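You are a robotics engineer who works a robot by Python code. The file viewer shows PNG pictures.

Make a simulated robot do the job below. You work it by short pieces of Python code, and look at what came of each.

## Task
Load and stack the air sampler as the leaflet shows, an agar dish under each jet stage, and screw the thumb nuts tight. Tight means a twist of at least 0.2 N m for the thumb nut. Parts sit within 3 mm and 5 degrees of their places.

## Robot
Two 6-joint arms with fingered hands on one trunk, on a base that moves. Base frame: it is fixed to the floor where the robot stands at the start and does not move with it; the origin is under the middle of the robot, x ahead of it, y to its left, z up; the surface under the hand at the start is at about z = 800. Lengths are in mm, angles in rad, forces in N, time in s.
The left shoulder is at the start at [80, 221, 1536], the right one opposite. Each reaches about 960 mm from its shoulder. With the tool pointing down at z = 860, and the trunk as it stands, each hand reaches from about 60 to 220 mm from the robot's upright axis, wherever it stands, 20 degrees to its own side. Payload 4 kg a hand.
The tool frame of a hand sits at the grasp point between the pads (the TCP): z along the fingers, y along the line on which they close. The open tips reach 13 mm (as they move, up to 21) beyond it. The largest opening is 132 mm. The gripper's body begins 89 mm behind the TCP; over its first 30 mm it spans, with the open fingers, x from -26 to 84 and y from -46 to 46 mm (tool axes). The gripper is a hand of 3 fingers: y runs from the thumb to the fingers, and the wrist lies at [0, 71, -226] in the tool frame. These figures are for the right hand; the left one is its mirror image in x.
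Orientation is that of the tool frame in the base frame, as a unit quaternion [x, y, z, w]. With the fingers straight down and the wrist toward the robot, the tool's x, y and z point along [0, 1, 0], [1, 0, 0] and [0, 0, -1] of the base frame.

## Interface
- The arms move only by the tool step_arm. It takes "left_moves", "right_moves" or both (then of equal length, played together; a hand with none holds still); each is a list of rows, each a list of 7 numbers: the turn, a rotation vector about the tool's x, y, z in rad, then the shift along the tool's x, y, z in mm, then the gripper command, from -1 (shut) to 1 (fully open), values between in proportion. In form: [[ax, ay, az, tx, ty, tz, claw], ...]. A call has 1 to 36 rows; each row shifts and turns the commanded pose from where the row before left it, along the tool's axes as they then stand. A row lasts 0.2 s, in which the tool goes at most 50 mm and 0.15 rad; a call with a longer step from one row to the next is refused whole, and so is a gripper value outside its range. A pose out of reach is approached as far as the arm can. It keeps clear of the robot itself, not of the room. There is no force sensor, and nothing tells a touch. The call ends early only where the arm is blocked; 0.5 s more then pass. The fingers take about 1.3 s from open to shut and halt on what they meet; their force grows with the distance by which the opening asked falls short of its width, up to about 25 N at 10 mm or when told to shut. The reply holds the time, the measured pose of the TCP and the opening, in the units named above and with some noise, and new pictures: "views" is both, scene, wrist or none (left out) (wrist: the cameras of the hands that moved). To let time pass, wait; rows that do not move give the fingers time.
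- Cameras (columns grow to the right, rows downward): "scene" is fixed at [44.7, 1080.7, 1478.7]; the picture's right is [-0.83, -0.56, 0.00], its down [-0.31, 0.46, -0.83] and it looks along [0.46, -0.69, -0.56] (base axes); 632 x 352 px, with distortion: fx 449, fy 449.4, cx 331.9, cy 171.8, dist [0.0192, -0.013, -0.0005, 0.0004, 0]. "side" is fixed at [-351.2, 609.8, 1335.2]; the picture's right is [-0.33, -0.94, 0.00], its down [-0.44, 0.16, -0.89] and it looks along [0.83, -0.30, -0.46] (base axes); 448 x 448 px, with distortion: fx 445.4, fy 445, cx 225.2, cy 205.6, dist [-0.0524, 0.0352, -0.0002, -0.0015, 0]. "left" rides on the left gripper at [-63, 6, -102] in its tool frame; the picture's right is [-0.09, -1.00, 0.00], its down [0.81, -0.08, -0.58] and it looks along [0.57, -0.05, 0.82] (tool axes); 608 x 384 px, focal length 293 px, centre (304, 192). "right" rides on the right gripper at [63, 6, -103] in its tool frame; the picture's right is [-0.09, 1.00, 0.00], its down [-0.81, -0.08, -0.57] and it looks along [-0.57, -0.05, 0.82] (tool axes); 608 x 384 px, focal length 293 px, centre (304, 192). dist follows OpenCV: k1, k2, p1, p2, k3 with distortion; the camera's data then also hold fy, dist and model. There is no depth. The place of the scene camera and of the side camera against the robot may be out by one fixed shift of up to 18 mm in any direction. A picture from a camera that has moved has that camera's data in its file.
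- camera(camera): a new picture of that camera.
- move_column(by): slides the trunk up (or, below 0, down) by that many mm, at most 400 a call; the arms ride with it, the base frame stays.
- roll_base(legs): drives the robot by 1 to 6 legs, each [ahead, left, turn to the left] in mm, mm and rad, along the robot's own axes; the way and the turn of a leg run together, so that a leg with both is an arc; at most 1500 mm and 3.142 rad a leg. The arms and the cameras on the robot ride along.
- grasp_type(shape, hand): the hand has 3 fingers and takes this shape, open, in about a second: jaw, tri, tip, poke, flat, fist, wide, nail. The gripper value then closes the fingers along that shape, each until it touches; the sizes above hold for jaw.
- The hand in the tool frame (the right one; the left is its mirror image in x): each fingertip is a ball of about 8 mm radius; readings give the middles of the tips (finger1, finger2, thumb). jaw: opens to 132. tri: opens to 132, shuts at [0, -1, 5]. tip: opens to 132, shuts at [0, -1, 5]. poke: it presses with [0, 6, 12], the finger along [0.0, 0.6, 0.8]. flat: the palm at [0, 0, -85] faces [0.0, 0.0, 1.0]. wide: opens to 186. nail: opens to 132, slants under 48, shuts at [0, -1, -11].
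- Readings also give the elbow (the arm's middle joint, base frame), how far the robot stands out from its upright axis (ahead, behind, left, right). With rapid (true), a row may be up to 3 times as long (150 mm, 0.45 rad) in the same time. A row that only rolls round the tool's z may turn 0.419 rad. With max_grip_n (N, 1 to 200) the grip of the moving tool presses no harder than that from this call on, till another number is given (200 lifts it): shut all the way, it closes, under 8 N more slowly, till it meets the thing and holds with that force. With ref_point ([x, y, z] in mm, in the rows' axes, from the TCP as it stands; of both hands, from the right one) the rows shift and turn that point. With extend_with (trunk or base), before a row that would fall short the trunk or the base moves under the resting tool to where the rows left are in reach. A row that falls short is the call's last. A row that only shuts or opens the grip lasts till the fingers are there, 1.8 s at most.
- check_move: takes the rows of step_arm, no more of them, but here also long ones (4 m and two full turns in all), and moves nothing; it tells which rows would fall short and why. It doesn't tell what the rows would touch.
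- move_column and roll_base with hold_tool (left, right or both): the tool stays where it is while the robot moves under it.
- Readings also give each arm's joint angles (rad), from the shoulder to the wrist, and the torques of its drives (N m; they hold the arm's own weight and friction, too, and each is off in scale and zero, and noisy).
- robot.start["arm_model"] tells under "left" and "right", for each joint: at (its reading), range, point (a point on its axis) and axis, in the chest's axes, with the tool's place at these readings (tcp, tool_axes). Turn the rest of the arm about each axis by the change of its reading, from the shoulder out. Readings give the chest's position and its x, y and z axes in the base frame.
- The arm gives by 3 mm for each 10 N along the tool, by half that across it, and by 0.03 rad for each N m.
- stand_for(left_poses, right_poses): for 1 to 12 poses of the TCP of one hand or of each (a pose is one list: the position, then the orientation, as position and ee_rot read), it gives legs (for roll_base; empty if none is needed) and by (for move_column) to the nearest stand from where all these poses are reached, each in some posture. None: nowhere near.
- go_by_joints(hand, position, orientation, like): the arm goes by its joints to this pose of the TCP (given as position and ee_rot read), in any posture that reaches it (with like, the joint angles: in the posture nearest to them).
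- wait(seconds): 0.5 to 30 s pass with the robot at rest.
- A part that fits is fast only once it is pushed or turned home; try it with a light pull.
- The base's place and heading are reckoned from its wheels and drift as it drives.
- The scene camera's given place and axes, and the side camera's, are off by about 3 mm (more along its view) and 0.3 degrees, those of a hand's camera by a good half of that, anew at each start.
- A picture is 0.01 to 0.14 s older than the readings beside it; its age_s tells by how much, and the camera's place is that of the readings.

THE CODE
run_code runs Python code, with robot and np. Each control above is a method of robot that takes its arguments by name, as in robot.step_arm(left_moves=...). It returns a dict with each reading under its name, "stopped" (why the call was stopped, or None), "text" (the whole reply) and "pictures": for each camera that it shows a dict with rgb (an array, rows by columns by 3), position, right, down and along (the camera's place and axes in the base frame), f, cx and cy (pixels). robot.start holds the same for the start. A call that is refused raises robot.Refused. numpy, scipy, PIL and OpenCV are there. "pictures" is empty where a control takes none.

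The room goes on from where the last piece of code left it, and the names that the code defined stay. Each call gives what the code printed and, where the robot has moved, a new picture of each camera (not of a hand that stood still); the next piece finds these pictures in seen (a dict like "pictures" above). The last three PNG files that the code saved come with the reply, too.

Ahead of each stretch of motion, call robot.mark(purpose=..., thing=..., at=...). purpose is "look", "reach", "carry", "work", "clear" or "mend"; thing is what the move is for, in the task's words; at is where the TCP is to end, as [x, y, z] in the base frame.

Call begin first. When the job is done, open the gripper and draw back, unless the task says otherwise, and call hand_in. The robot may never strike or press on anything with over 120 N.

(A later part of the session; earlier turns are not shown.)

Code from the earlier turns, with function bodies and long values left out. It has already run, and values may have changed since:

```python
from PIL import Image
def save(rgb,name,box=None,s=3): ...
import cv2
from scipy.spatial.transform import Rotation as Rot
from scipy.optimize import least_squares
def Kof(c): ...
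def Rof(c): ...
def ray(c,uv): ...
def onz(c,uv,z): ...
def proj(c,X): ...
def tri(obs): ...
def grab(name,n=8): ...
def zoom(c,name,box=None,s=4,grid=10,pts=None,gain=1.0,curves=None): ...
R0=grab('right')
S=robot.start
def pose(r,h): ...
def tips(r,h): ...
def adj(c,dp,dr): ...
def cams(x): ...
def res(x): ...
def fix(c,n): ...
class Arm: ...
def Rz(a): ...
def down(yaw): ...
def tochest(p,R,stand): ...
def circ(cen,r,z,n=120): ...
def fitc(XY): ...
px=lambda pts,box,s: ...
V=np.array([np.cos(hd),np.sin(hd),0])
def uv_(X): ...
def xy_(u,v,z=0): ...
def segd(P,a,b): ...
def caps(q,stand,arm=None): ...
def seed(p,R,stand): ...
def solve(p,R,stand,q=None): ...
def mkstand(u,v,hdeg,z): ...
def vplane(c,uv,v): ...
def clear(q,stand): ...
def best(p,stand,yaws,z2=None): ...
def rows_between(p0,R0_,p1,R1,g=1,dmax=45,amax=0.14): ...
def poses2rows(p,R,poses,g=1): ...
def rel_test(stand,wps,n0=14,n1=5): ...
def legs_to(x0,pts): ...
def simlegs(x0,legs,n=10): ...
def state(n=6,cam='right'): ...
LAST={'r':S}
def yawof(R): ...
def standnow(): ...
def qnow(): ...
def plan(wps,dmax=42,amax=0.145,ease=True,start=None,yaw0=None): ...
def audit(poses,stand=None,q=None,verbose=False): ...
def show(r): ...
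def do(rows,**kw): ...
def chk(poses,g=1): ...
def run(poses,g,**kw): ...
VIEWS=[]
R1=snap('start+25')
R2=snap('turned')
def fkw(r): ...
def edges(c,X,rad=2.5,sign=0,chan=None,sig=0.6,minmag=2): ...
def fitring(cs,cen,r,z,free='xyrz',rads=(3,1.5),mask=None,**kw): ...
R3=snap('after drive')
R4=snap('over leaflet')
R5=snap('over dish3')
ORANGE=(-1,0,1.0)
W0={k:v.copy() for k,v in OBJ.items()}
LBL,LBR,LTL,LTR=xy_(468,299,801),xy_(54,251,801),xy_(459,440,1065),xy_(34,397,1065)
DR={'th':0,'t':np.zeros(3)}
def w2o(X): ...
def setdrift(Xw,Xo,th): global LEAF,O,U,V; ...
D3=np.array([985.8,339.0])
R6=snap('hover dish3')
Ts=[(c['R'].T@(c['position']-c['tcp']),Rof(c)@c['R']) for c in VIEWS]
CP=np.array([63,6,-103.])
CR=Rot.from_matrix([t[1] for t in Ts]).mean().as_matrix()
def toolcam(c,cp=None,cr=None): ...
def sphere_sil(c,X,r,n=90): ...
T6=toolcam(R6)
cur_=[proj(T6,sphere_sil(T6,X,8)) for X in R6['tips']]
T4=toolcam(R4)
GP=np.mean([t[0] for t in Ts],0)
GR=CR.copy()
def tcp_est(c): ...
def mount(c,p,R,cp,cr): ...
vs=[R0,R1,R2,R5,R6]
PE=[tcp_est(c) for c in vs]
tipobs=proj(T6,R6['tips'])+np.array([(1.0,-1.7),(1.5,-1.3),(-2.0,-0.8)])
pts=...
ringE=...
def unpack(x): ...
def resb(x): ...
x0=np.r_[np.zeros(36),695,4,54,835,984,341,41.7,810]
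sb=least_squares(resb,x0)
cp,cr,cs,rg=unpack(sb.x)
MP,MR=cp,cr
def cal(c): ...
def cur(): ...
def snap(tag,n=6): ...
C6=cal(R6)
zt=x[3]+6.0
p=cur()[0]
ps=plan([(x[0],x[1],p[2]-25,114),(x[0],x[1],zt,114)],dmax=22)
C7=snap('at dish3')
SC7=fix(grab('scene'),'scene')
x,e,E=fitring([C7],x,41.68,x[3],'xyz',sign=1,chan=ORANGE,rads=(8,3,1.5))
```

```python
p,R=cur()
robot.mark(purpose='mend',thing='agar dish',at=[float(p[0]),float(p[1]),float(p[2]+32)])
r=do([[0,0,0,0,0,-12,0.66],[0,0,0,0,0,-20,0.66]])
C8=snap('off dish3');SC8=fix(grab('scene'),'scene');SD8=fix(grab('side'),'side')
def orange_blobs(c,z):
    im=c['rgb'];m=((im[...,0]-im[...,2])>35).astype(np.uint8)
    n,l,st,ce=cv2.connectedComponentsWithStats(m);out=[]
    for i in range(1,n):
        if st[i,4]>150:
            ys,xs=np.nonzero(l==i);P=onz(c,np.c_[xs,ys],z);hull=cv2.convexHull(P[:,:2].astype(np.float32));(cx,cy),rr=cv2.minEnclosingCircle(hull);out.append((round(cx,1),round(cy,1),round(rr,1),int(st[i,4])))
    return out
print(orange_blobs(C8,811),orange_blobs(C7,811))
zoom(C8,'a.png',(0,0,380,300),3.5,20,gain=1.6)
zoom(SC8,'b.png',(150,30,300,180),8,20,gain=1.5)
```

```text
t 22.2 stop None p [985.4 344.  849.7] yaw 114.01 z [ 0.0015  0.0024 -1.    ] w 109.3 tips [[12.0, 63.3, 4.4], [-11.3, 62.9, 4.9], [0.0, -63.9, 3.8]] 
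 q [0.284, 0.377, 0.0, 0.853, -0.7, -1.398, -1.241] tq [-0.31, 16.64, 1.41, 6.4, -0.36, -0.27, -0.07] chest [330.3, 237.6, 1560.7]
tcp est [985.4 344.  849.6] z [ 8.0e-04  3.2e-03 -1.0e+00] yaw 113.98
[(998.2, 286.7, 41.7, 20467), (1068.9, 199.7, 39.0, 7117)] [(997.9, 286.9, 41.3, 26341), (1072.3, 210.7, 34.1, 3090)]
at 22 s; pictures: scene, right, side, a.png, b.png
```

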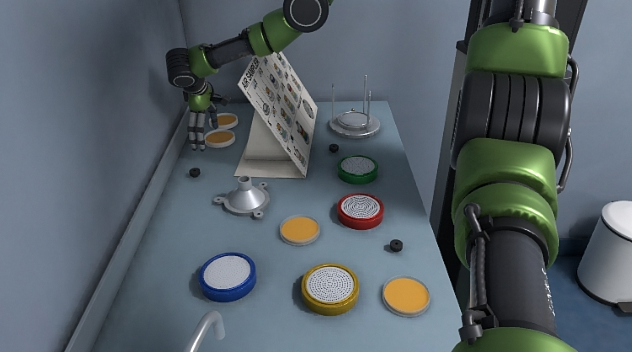

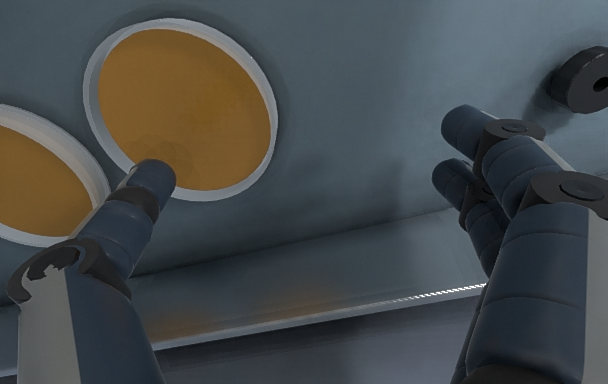

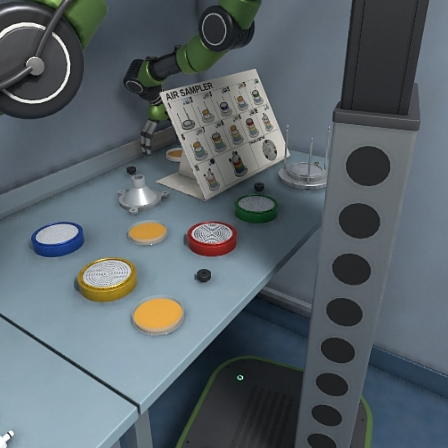

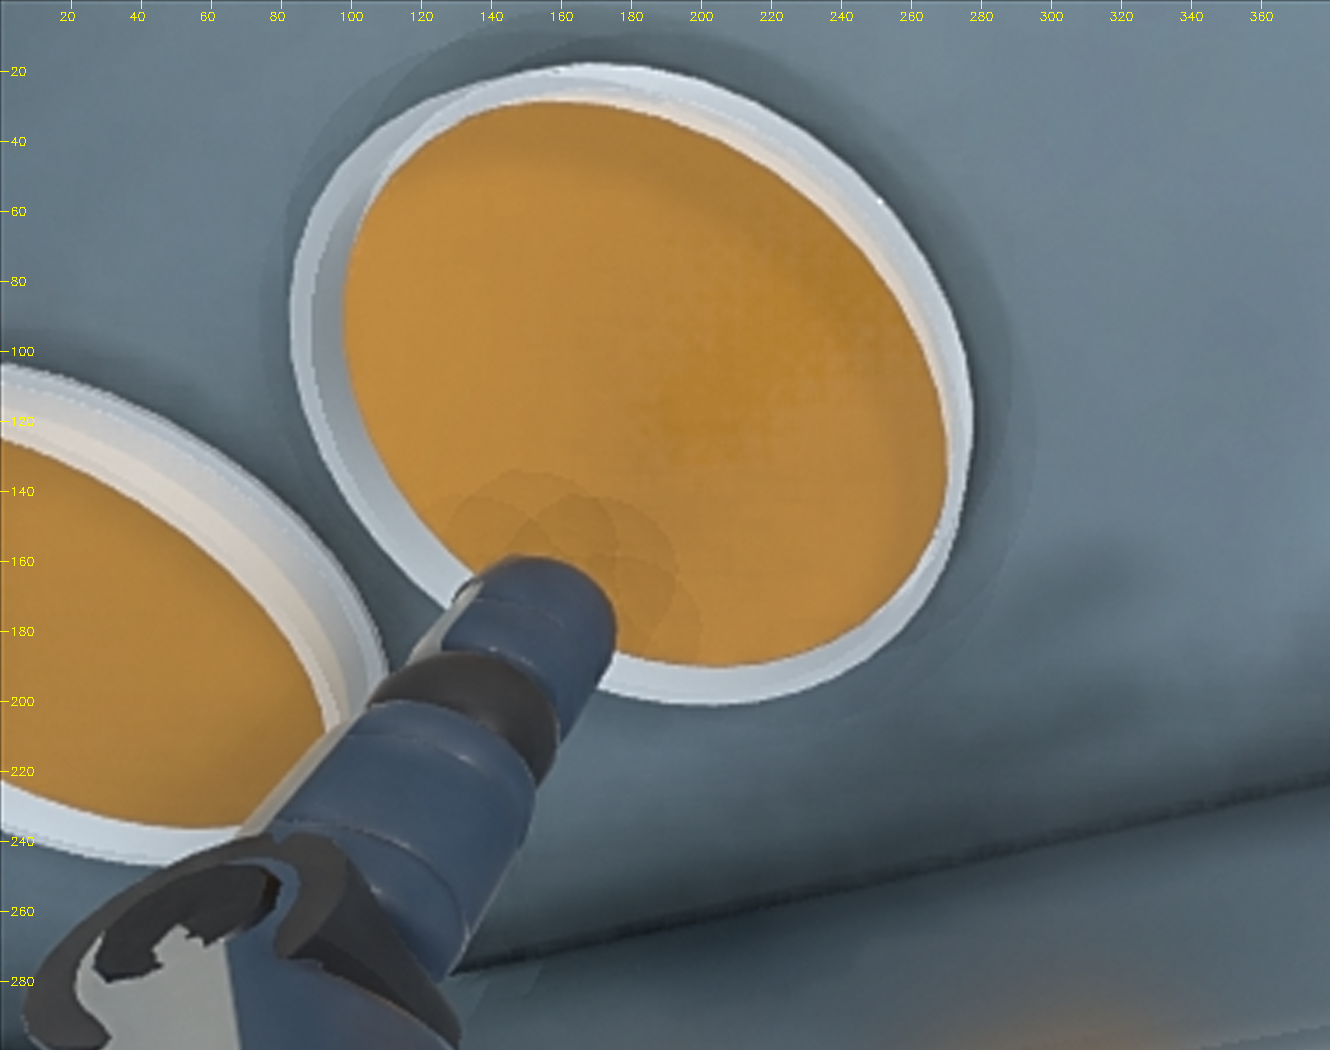

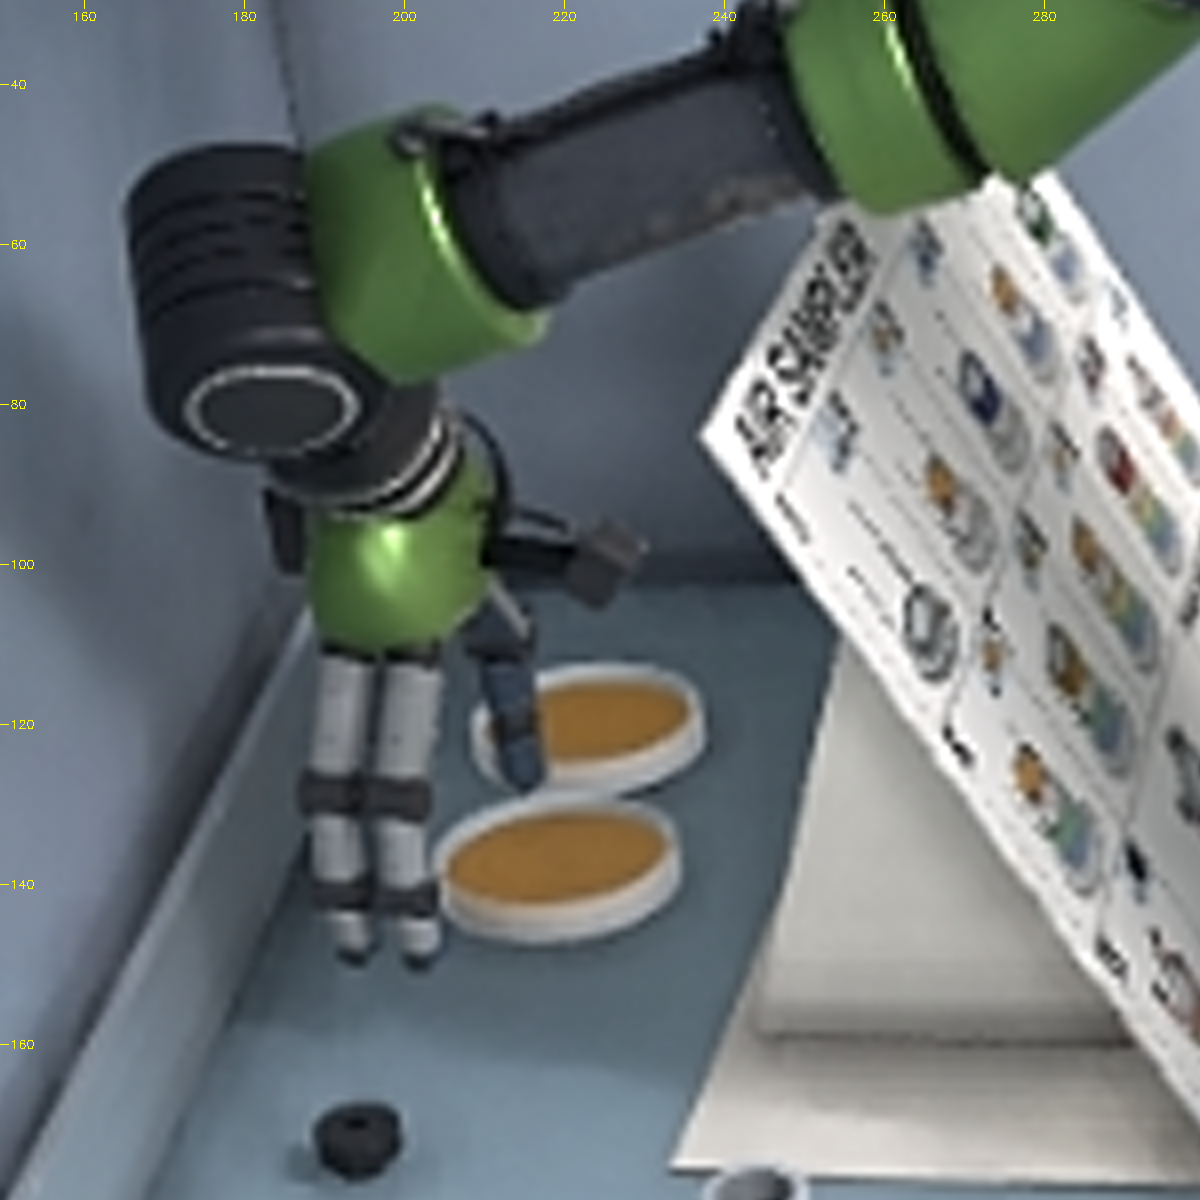

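```python
def fitdish(c,cen,z=811,free='xyz'):
    x,e,E=fitring([c],cen,41.68,z,free,sign=1,chan=ORANGE,rads=(8,3,1.5),minmag=12)
    X=x[[0,1,3]];print('dish',X,'res',e,'n',len(E[0]),'in tool',(c['tR'].T@(X-c['tp'])).round(2));return X
X=fitdish(C8,(998.2,286.7));print(uv_(X))
ps=plan([(X[0],X[1],837,101)],dmax=25,amax=0.1);audit(ps+[(np.array([X[0],X[1],817]),down(101))]);chk(ps+[(np.array([X[0],X[1],817]),down(101))])
robot.mark(purpose='mend',thing='agar dish',at=[float(X[0]),float(X[1]),817.0])
r=run(ps,0.66)
C9=snap('over dish3 again');X=fitdish(C9,X)
```

```text
dish [998.01 286.89 811.17] res 0.05 n 120 in tool [ 11.77 -57.44  38.28]
[257. 552. 811.]
n 5 margin 0.54 leaflet 19 wall 22 ikerr 0.000 q_end [ 0.4   0.48  0.58 -0.7  -1.33 -1.05]
every row is in reach
t 24.0 stop None p [998.7 286.4 836.9] yaw 101.02 z [ 0.  0. -1.] w 109.3 tips [[12.0, 63.3, 4.4], [-11.3, 62.9, 4.9], [0.0, -63.9, 3.8]] 
 q [0.408, 0.4, 0.0, 0.777, -0.681, -1.419, -1.131] tq [-0.3, 17.19, 1.63, 5.71, -0.27, -0.21, 0.1] chest [330.4, 237.7, 1561.1]
tcp est [998.9 285.8 837.4] z [ 0.e+00  2.e-04 -1.e+00] yaw 101.01
dish [998.42 286.36 811.61] res 0.06 n 149 in tool [ 0.4   0.62 25.82]
at 24 s; pictures: scene, right, side
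```

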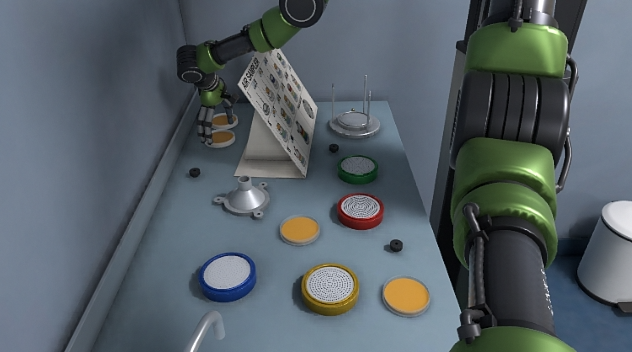

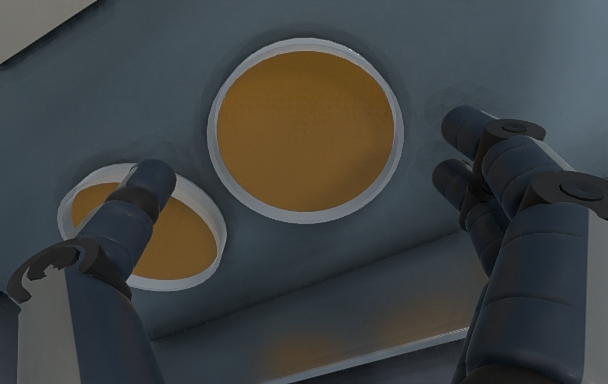

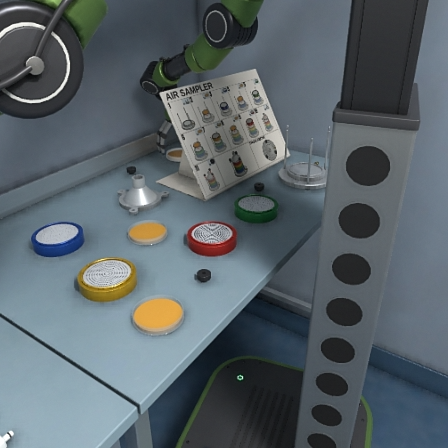

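```python
def rimfit(c,X,r=45,z=816,free='rz',mask=None,sign=-1):
    return fitring([c],X,r,z,free,sign=sign,rads=(3,1.5,1.0),mask=mask)
for c,Xc in((C6,(985.57,343.36)),(C8,(998.01,286.89)),(C9,X)):
    print(rimfit(c,Xc)[:2])
x,e,E=fitring([C8],(998.01,286.89),45,816,'rz',sign=-1,rads=(3,1.5,1))
Xc=(998.01,286.89)
zoom(C8,'a.png',(70,0,300,220),5.5,20,gain=1.6,curves=[proj(C8,circ(Xc,x[2],x[3],60)),proj(C8,circ(Xc,x[2]-.5,801,60))])
D4=fitdish(C9,(1068,197));print(np.linalg.norm(tips(LAST['r'],'right')[2,:2]-D4[:2]))
SD9=fix(grab('side'),'side');x1=(257.37,531.24)
zoom(SD9,'b.png',(125,285,195,345),16,10,curves=[proj(SD9,circ(x1,45,815,40)),proj(SD9,circ(x1,45,800,40))])
```

```text
(array([985.57, 343.36,  44.52, 818.04]), 0.08)
(array([998.01, 286.89,  44.45, 818.14]), 0.09)
(array([998.42, 286.36,  44.42, 818.72]), 0.07)
dish [1066.61  199.36  811.56] res 0.06 n 75 in tool [-49.92 -97.8   25.86]
60.7712072680887
at 24 s; pictures: a.png, b.png
```

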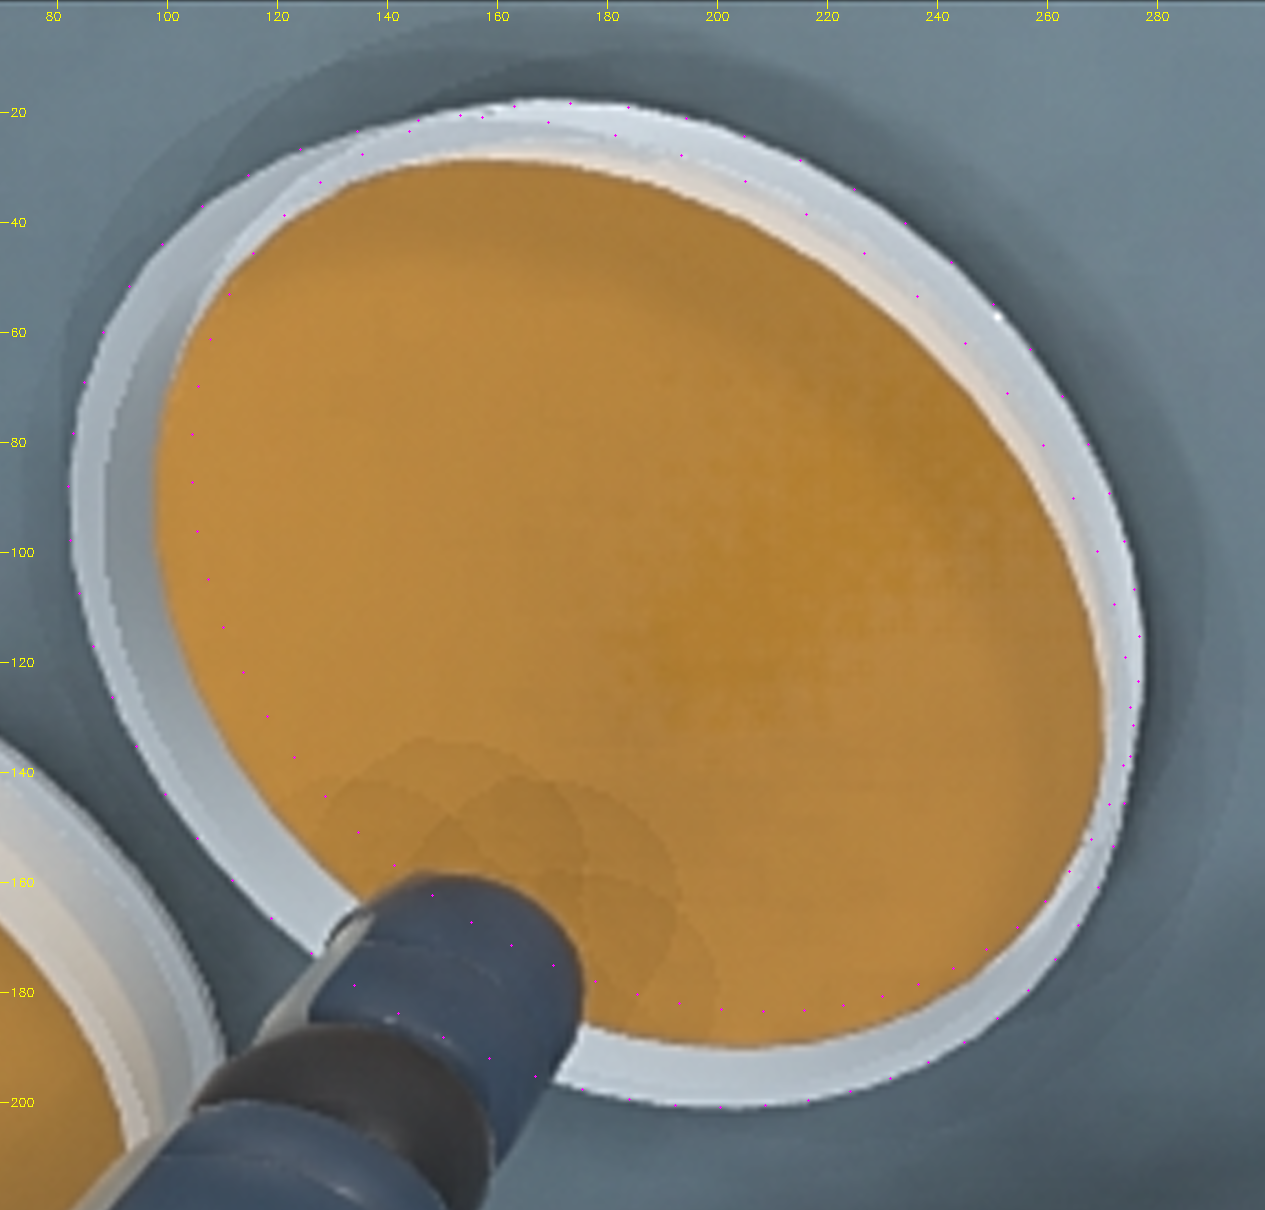

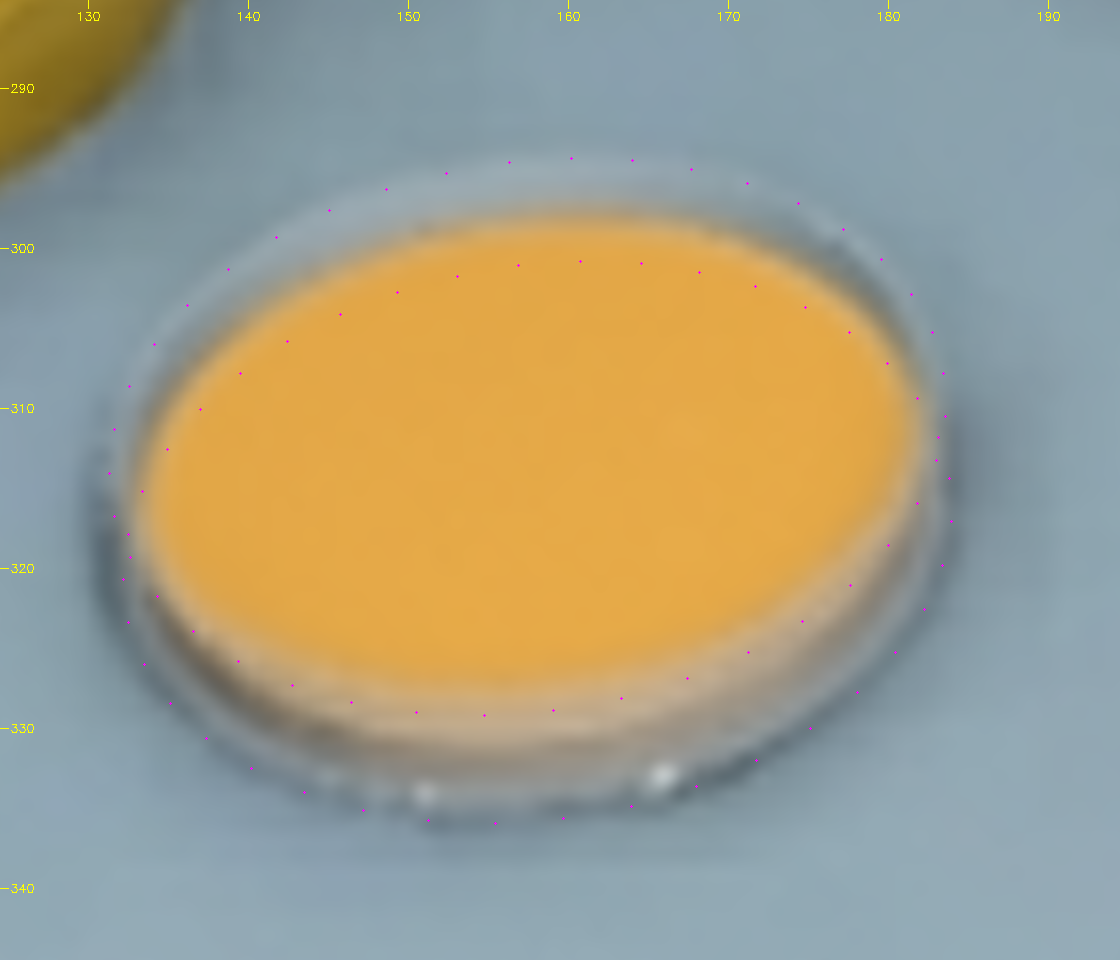

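```python
robot.mark(purpose='reach',thing='agar dish',at=[998.4,286.4,818.0])
r=do([[0,0,0,0.4,0.6,11,0.66],[0,0,0,0,0,8,0.66]])
Ca=snap('down at dish');X=fitdish(Ca,X)
d=Ca['tR'].T@(X-Ca['tp'])
if np.hypot(d[0],d[1])<3 and (Ca['rgb'][160,305,0]-Ca['rgb'][160,305,2])>30:
    r=do([[0,0,0,0,0,0,-1]],max_grip_n=10)
    Cb=snap('gripped dish');X=fitdish(Cb,X)
```

```text
t 24.9 stop None p [997.8 286.4 818. ] yaw 101.02 z [ 0.  0. -1.] w 109.3 tips [[12.0, 63.3, 4.4], [-11.3, 62.9, 4.9], [0.0, -63.9, 3.8]] 
 q [0.405, 0.456, 0.0, 0.62, -0.693, -1.342, -1.063] tq [-0.36, 15.97, 1.16, 5.74, -0.4, -0.27, 0.03] chest [330.8, 237.9, 1561.1]
tcp est [998.  287.1 818.4] z [ 1.e-04  3.e-04 -1.e+00] yaw 100.99
dish [997.73 286.08 811.27] res 0.05 n 144 in tool [ 0.46 -0.97  7.17]
t 26.5 stop None p [997.5 286.3 818.2] yaw 101.02 z [ 0.  0. -1.] w 82.1 tips [[11.6, 49.4, 5.0], [-12.1, 49.5, 4.8], [0.5, -50.2, 4.6]] 
 q [0.405, 0.456, 0.0, 0.62, -0.693, -1.342, -1.065] tq [-0.35, 15.89, 1.28, 5.75, -0.17, -0.34, -0.05] chest [330.4, 237.7, 1561.1]
tcp est [997.8 287.  818.7] z [ 2.e-04  5.e-04 -1.e+00] yaw 100.99
dish [997.92 287.09 811.5 ] res 0.05 n 146 in tool [-0.18  0.07  7.19]
at 27 s; pictures: scene, right, side
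```

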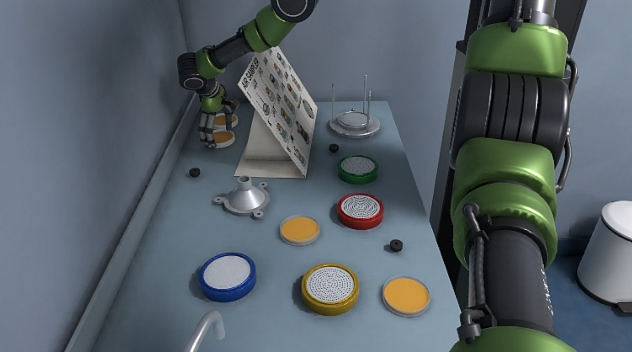

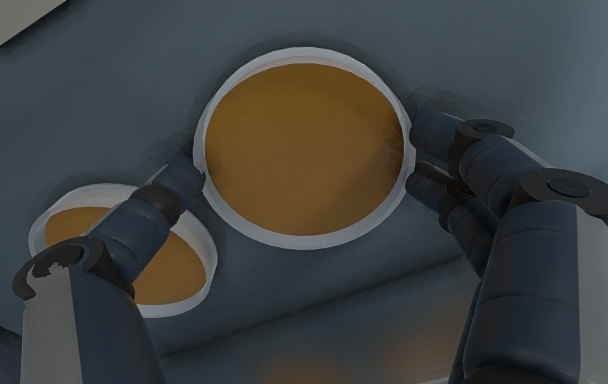

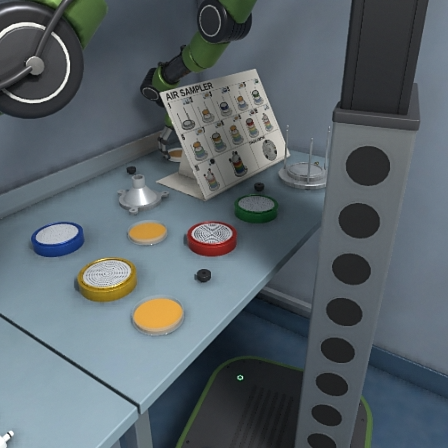

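```python
p=cur()[0]
ps=plan([(p[0],p[1],850,101),(p[0],p[1],960,110),(*(p[:2]-12*V[:2]),1122,126)],dmax=38);audit(ps);chk(ps,-1)
x0=LAST['r']['robot x, y, heading'];sN=mkstand(700,-225,np.degrees(x0[2]),1561);legs=legs_to(x0,[sN[:3]]);print(legs)
qe,_=solve(*ps[-1],standnow());print([tuple(int(v) for v in clear(qe,(*x,1561))) for x in simlegs(x0,legs)])
Sw=np.array([696,2,0]);So=w2o(Sw)
for z in (850,1000,1040): print(solve([So[0],So[1],z],down(118),sN)[0].round(2))
robot.mark(purpose='carry',thing='agar dish',at=[float(So[0]),float(So[1]),852.0])
r=run(ps,-1)
Cc=snap('dish lifted');X=fitdish(Cc,Cc['tp'],Cc['tp'][2]-7.2)
```

```text
n 9 margin 0.14 leaflet 21 wall 29 ikerr 0.000 q_end [ 0.4   0.24  1.86 -0.72 -1.86 -2.06]
every row is in reach
[[-182.0285538520864, 133.7253939167234, 1.1102230246251565e-16]]
[(95, 73), (76, 94), (59, 114), (43, 135), (31, 156), (26, 176), (29, 197), (39, 217), (54, 238), (69, 259), (87, 272)]
[ 0.99 -0.06  1.43 -0.66 -1.01 -1.94]
[ 0.98 -0.1   1.91 -0.56 -1.38 -2.21]
[ 0.98 -0.09  2.01 -0.55 -1.48 -2.27]
t 28.9 stop None p [ 987.9  280.6 1123.4] yaw 126.22 z [ 0.0025 -0.0076 -1.    ] w 81.5 tips [[11.6, 49.4, 5.0], [-12.1, 49.5, 4.8], [0.5, -50.2, 4.6]] 
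 q [0.405, 0.239, 0.0, 1.869, -0.726, -1.862, -2.066] tq [-0.08, 14.53, 1.0, 7.2, -0.35, 0.15, 0.06] chest [330.2, 237.6, 1561.1]
tcp est [ 988.1  280.7 1123.1] z [ 0.0014 -0.0072 -1.    ] yaw 126.16
dish [ 988.51  280.87 1115.54] res 0.11 n 138 in tool [-0.43 -0.05  7.59]
at 29 s; pictures: scene, right, side
```

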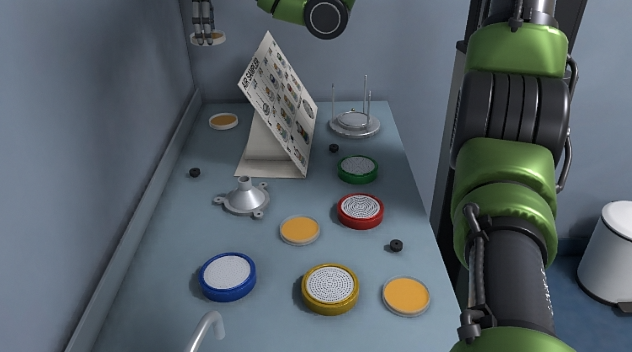

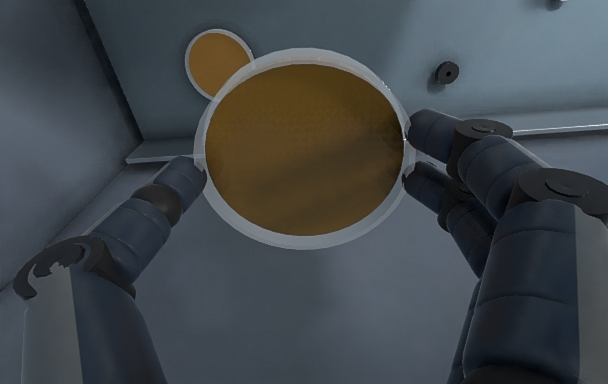

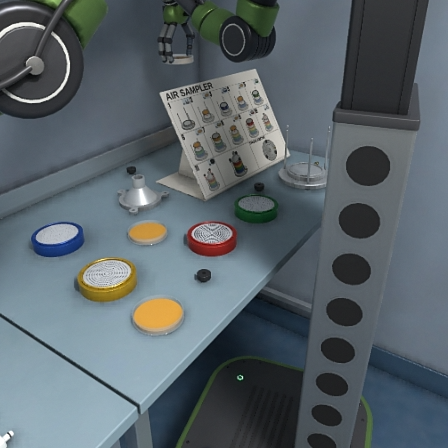

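```python
r=robot.roll_base(legs=legs);LAST['r']=r;show(r);print(r['robot x, y, heading'],r.get('cut short'))
Cd=snap('at N');SCd=fix(grab('scene'),'scene');SDd=fix(grab('side'),'side')
Xo=Cd['tp']-[0,0,7.4];Xw=Rz(-DR['th'])@(Xo-DR['t'])
zoom(SCd,'a.png',(220,0,360,110),8,10,gain=1.3,pts=proj(SCd,Xw))
zoom(SDd,'b.png',(150,20,290,130),8,10,gain=1.3,pts=proj(SDd,Xw))
zoom(Cd,'c.png',None,2.2,50,gain=1.3,pts=proj(Cd,w2o(np.array([W0['green'],W0['nutB'],W0['conetop'],W0['lug3'],W0['nutC'],LTL,LBL]))))
```

```text
t 31.5 stop None p [ 763.7  232.5 1120.8] yaw 126.11 z [ 0.0012 -0.0038 -1.    ] w 81.5 tips [[11.6, 49.4, 5.0], [-12.1, 49.5, 4.8], [0.5, -50.2, 4.6]] 
 q [0.405, 0.239, 0.0, 1.869, -0.723, -1.861, -2.061] tq [-0.01, 13.91, 0.62, 7.8, -0.44, 0.11, -0.03] chest [107.4, 187.6, 1561.0]
[107.5, 184.1, 0.848] None
tcp est [ 764.1  232.3 1121.1] z [ 0.0022 -0.0032 -1.    ] yaw 126.20
at 32 s; pictures: scene, right, left, side, a.png, b.png, c.png
```

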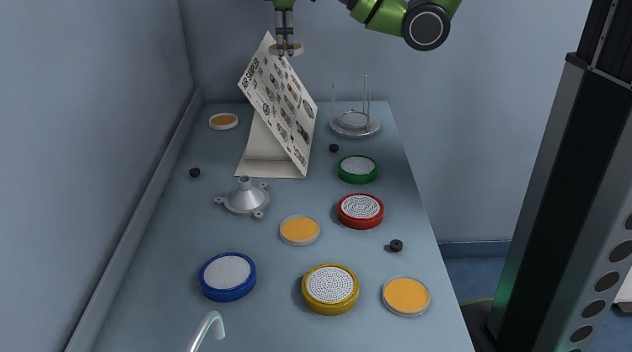

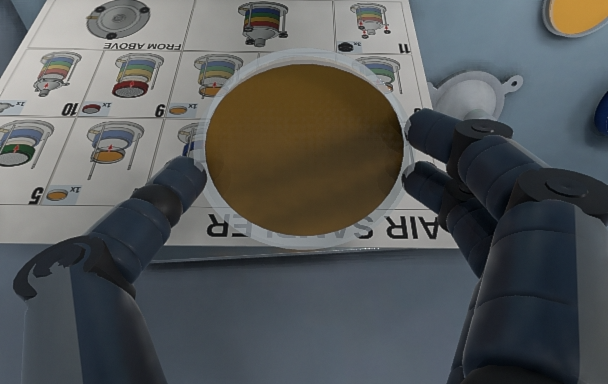

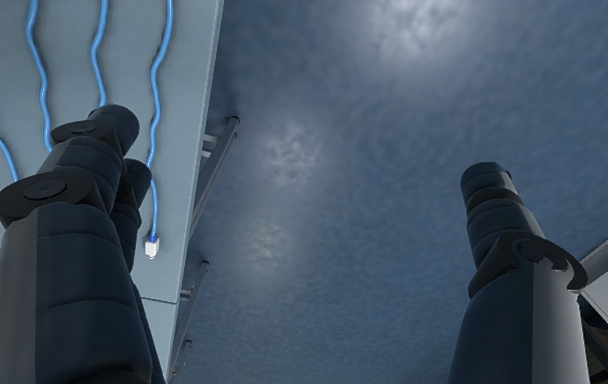

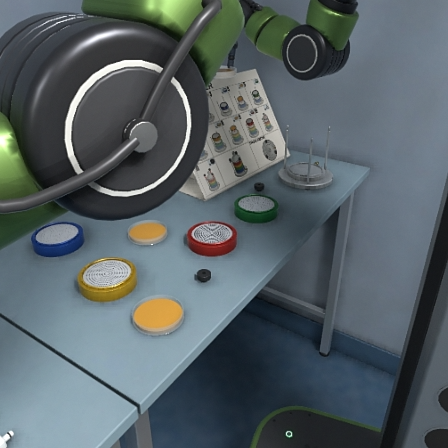

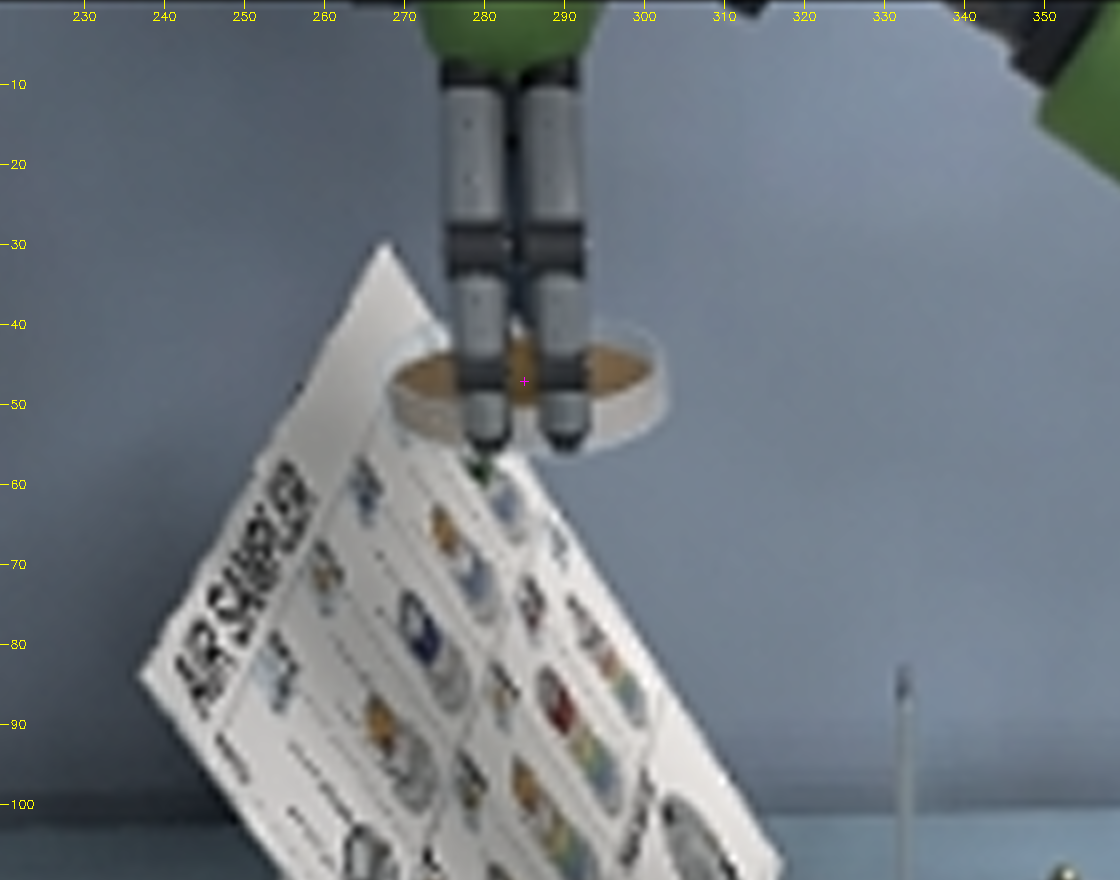

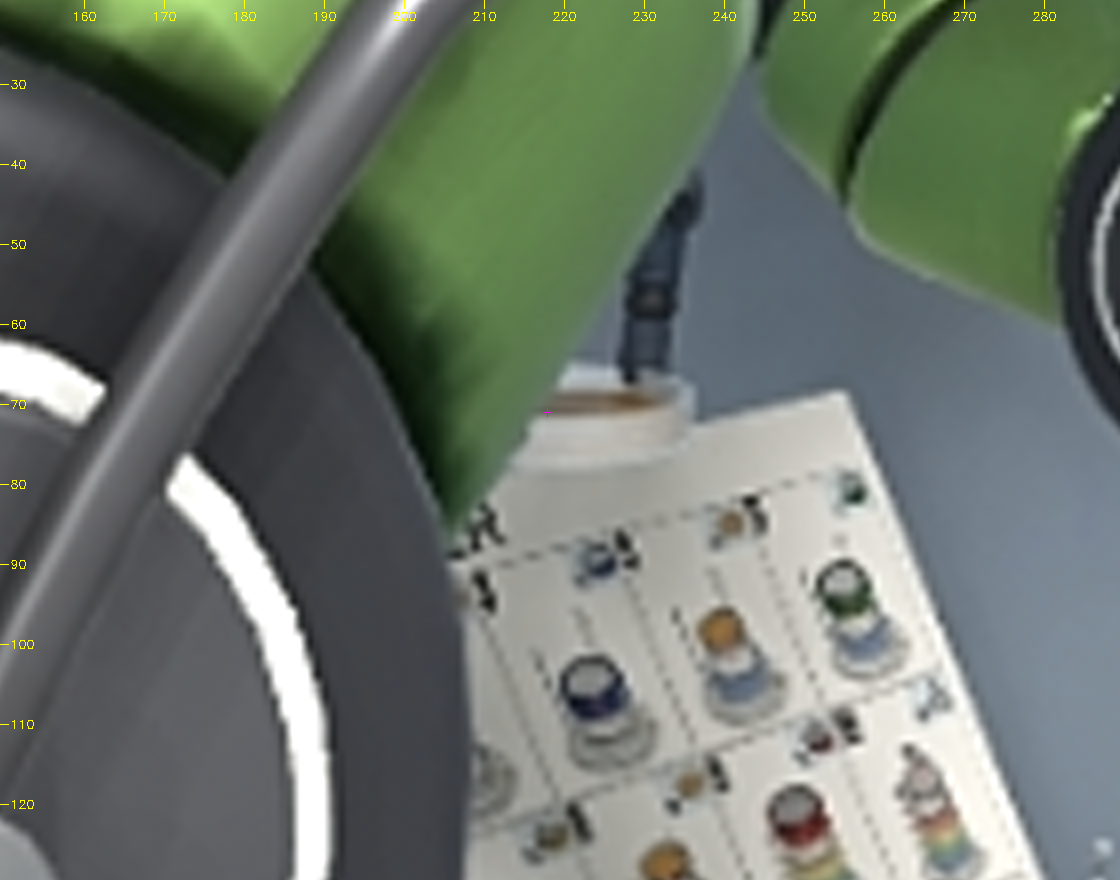

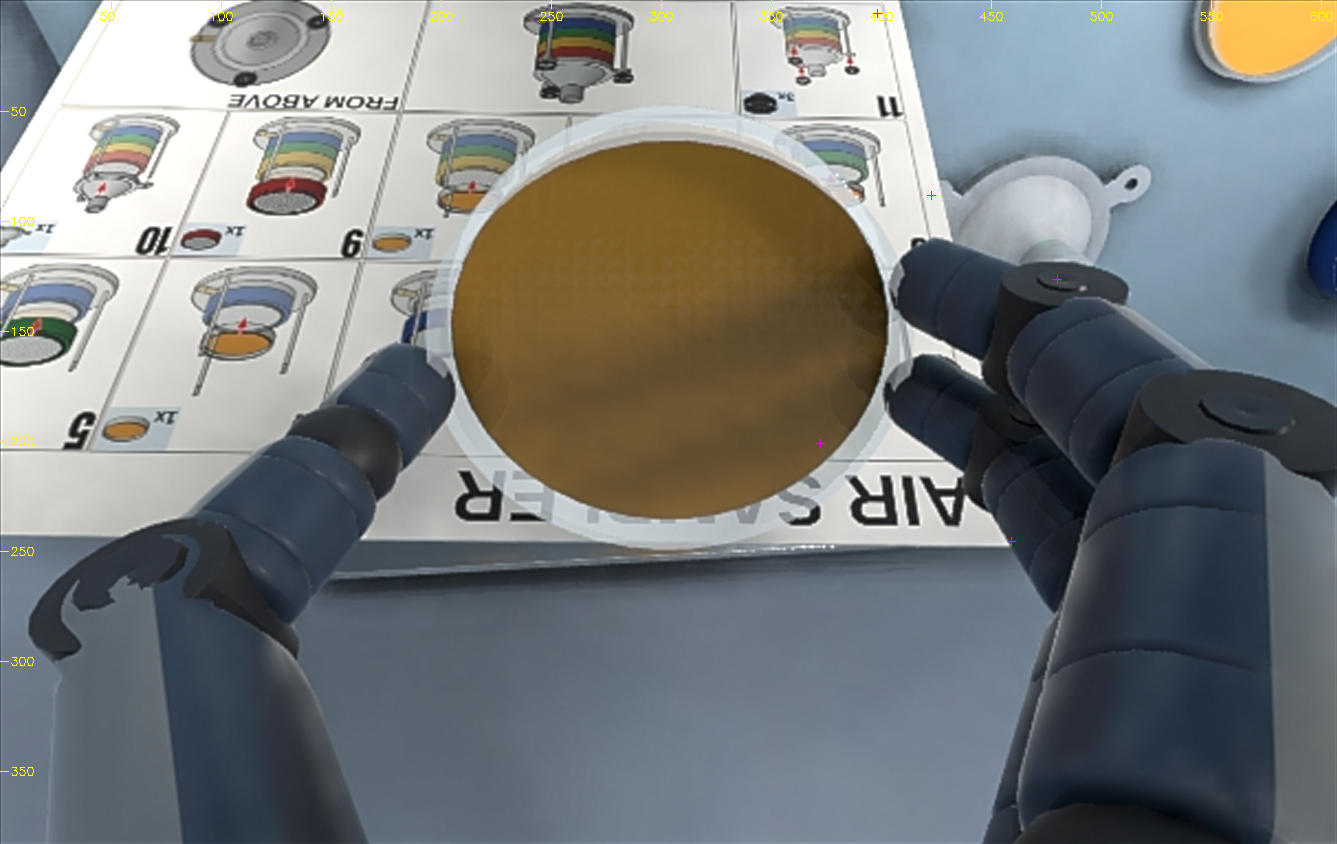

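```python
So=w2o([696,2,0]);YS=118.5+np.degrees(DR['th']);print(So,YS)
Ry=down(YS);pv=So+Ry@[-18,92,0];pv[2]=1003
p=cur()[0];mid=(p+pv)/2;mid[2]=1078
ps=plan([(*mid,122),(*pv,YS)]);audit(ps);chk(ps,-1)
robot.mark(purpose='carry',thing='agar dish',at=[float(So[0]),float(So[1]),852.0])
r=run(ps,-1)
Ce=snap('beside sampler')
zoom(Ce,'a.png',(40,0,340,240),4.5,20,gain=1.3)
```

```text
[697.49203715 -12.71510994   0.        ] 117.64056330730376
n 7 margin 0.15 leaflet 99 wall 208 ikerr 0.000 q_end [ 0.71 -0.17  1.98 -0.65 -1.54 -1.99]
every row is in reach
t 33.5 stop None p [ 669.7   77.6 1003.5] yaw 117.77 z [ 0.0024 -0.0015 -1.    ] w 81.5 tips [[11.6, 47.9, 5.2], [-12.1, 49.5, 4.8], [0.5, -50.2, 4.6]] 
 q [0.723, -0.169, 0.0, 1.981, -0.648, -1.531, -1.995] tq [0.42, 6.32, 1.17, 7.12, -0.63, 0.33, 0.06] chest [105.3, 188.1, 1560.7]
tcp est [ 669.3   77.8 1003.7] z [ 0.0023 -0.0011 -1.    ] yaw 117.74
at 33 s; pictures: scene, right, side, a.png
```

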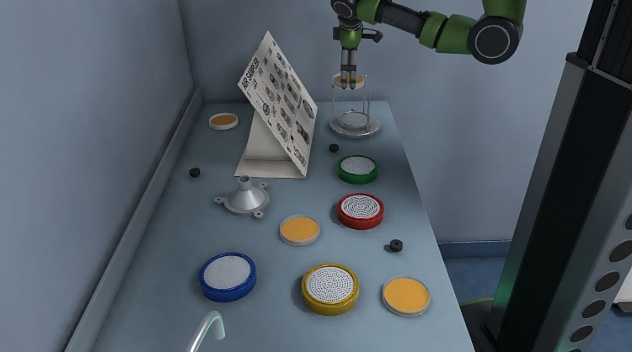

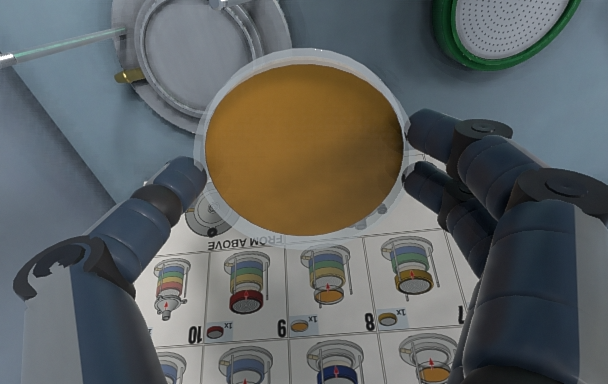

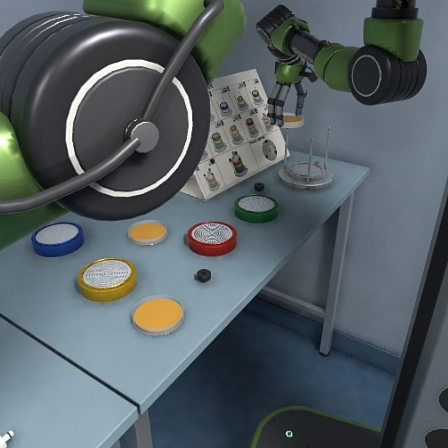

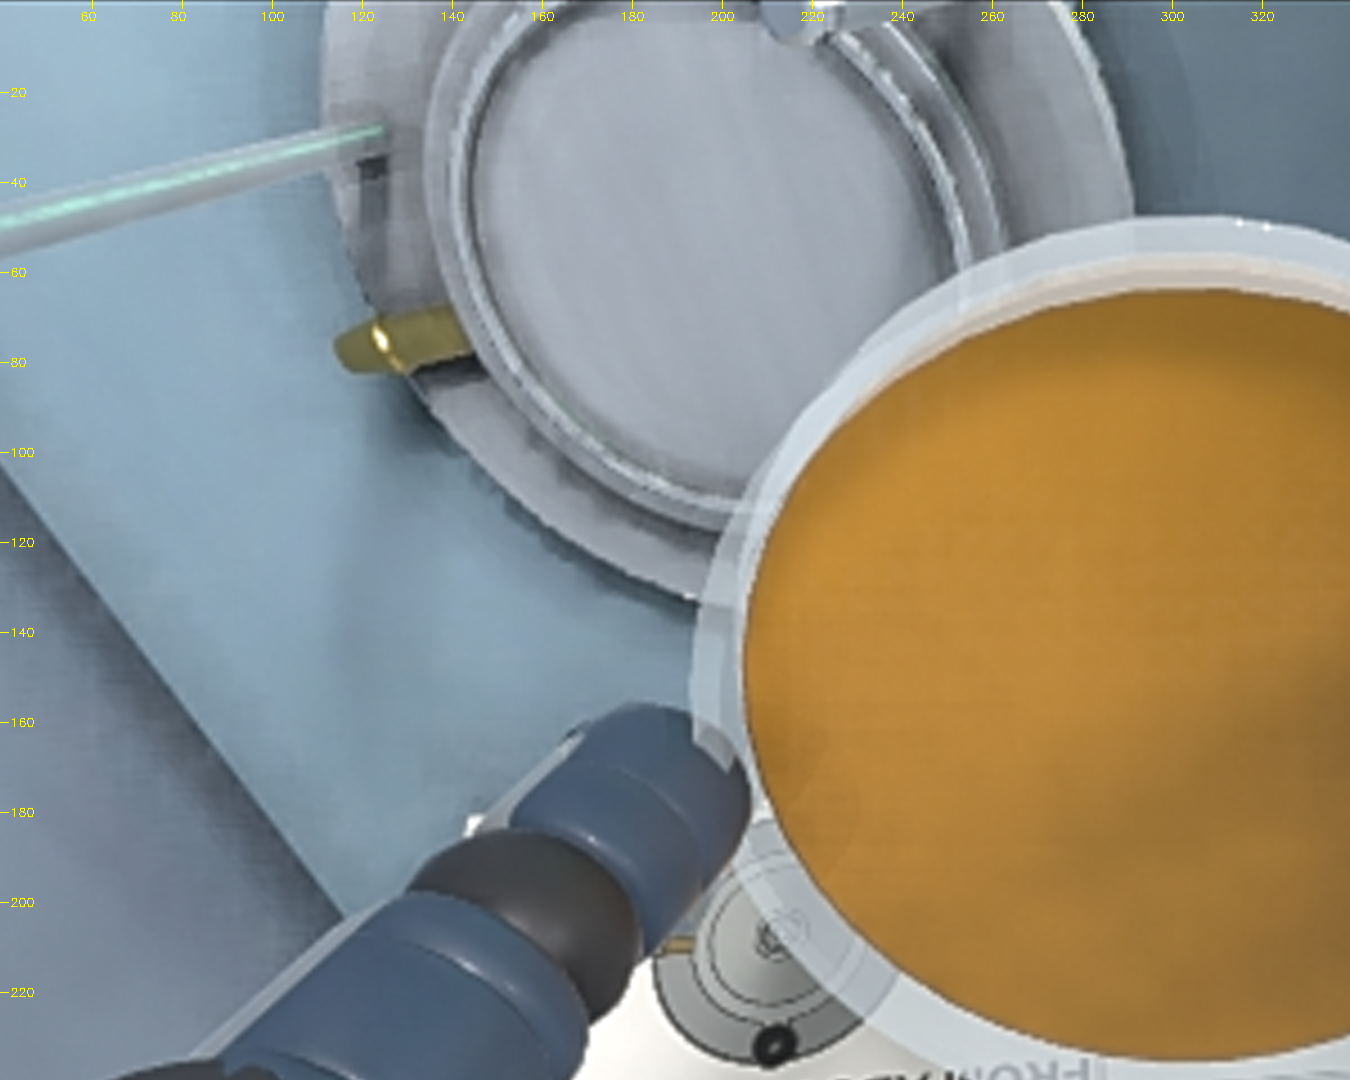

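```python
B=[cs[0],cs[1],cs[2],cal(R3)]
tops={0:{1:(374.6,109.4)},1:{1:(365.9,94.0),2:(458.7,217)},2:{0:(310.6,227.8),1:(378.0,71.8),2:(176.3,119.3)}}
def rods(cen,Rr,ph,z): return np.array([[cen[0]+Rr*np.cos(ph+k*2*np.pi/3),cen[1]+Rr*np.sin(ph+k*2*np.pi/3),z] for k in range(3)])
f=lambda x:np.concatenate([proj(B[i],rods(x[:2],x[2],x[3],x[4])[k])-uv for i in tops for k,uv in tops[i].items()])
s=least_squares(f,[696,2,69,np.radians(35),948]);print(s.x,np.degrees(s.x[3]),s.fun.round(1));RB=s.x
# radial profiles in the plane z, from each view
import matplotlib;matplotlib.use('Agg')
def polar(c,cen,z,r0=38,r1=84,s=8):
    rr=np.arange(r0,r1,1/s);aa=np.radians(np.arange(0,360,0.3));Rr,Aa=np.meshgrid(rr,aa,indexing='ij')
    P=np.stack([cen[0]+Rr*np.cos(Aa),cen[1]+Rr*np.sin(Aa),np.full_like(Rr,z)],-1).reshape(-1,3);uv=proj(c,P).reshape(*Rr.shape,2).astype(np.float32)
    im=cv2.remap(np.clip(c['rgb']*1.4,0,255).astype(np.uint8),uv[...,0],uv[...,1],cv2.INTER_CUBIC)
    for r_ in range(int(np.ceil(r0/5)*5),int(r1),5): y=int((r_-r0)*s);cv2.line(im,(0,y),(12,y),(255,255,0),1);cv2.putText(im,str(r_),(14,y+4),0,0.4,(255,255,0),1)
    return im
Image.fromarray(np.vstack([polar(B[i],RB,834) for i in (0,1,2)])).save('a.png')
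```

```text
[ 6.99302816e+02 -6.34955747e-01  6.92172971e+01  6.28569560e-01
  9.48336905e+02] 36.01438293531103 [-0.2 -0.2  0.2 -0.1 -0.1  0.7  0.3  0.1 -0.4 -0.1  0.3 -0. ]
Traceback (most recent call last):
  File "code41", line 8, in <module>
    import matplotlib;matplotlib.use('Agg')
    ^^^^^^^^^^^^^^^^^
ModuleNotFoundError: No module named 'matplotlib'
at 33 s; pictures: none, as the robot has not moved
```

```python
def polar(c,cen,z,r0=38,r1=84,s=8,gain=1.4):
    rr=np.arange(r0,r1,1/s);aa=np.radians(np.arange(0,360,0.3));Rr,Aa=np.meshgrid(rr,aa,indexing='ij')
    P=np.stack([cen[0]+Rr*np.cos(Aa),cen[1]+Rr*np.sin(Aa),np.full_like(Rr,z)],-1).reshape(-1,3);uv=proj(c,P).reshape(*Rr.shape,2).astype(np.float32)
    im=cv2.remap(np.clip(c['rgb']*gain,0,255).astype(np.uint8),uv[...,0],uv[...,1],cv2.INTER_CUBIC)
    for r_ in range(int(np.ceil(r0/5)*5),int(r1),5):
        y=int((r_-r0)*s)
        for x in range(0,1200,100): cv2.line(im,(x,y),(x+8,y),(255,255,0),1)
        cv2.putText(im,str(r_),(14,y+4),0,0.4,(255,255,0),1)
    return im
Image.fromarray(np.vstack([polar(B[i],RB,828) for i in (0,1,2)])).save('a.png')
for nm,(rr,z,sg) in {'flange':(80,816,-1),'ped':(55,828,-1),'lipin':(46,830,1)}.items():
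    for i in (0,1,2): print(nm,i,fitring([B[i]],RB,rr,z,'xyr',sign=sg,rads=(3,2,1.2))[:2],fitring([B[i]],RB,rr,z,'rz',sign=sg,rads=(3,2,1.2))[:2])
```

```text
flange 0 (array([6.983e+02, 7.000e-01, 7.998e+01, 8.160e+02]), 0.12) (array([ 6.9930e+02, -6.3000e-01,  8.0890e+01,  8.1267e+02]), 0.23)
flange 1 (array([697.98,   1.03,  79.84, 816.  ]), 0.09) (array([ 6.9930e+02, -6.3000e-01,  8.0950e+01,  8.1128e+02]), 0.22)
flange 2 (array([698.88,  -0.99,  79.64, 816.  ]), 0.1) (array([ 6.9930e+02, -6.3000e-01,  8.0070e+01,  8.1427e+02]), 0.17)
ped 0 (array([6.9884e+02, 1.6000e-01, 5.5380e+01, 8.2800e+02]), 0.07) (array([ 6.9930e+02, -6.3000e-01,  5.5770e+01,  8.2613e+02]), 0.22)
ped 1 (array([6.9854e+02, 4.0000e-01, 5.5190e+01, 8.2800e+02]), 0.08) (array([ 6.9930e+02, -6.3000e-01,  5.5760e+01,  8.2508e+02]), 0.19)
ped 2 (array([ 6.9934e+02, -8.2000e-01,  5.5150e+01,  8.2800e+02]), 0.15) (array([ 6.9930e+02, -6.3000e-01,  5.5170e+01,  8.2802e+02]), 0.17)
lipin 0 (array([ 6.9908e+02, -4.1000e-01,  4.6590e+01,  8.3000e+02]), 0.18) (array([ 6.9930e+02, -6.3000e-01,  4.6710e+01,  8.2932e+02]), 0.19)
lipin 1 (array([ 6.9865e+02, -9.0000e-02,  4.6490e+01,  8.3000e+02]), 0.22) (array([ 6.9930e+02, -6.3000e-01,  4.6820e+01,  8.2803e+02]), 0.22)
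lipin 2 (array([ 6.9961e+02, -5.5000e-01,  4.6560e+01,  8.3000e+02]), 0.18) (array([ 6.9930e+02, -6.3000e-01,  4.6380e+01,  8.3106e+02]), 0.18)
at 33 s; pictures: a.png
```

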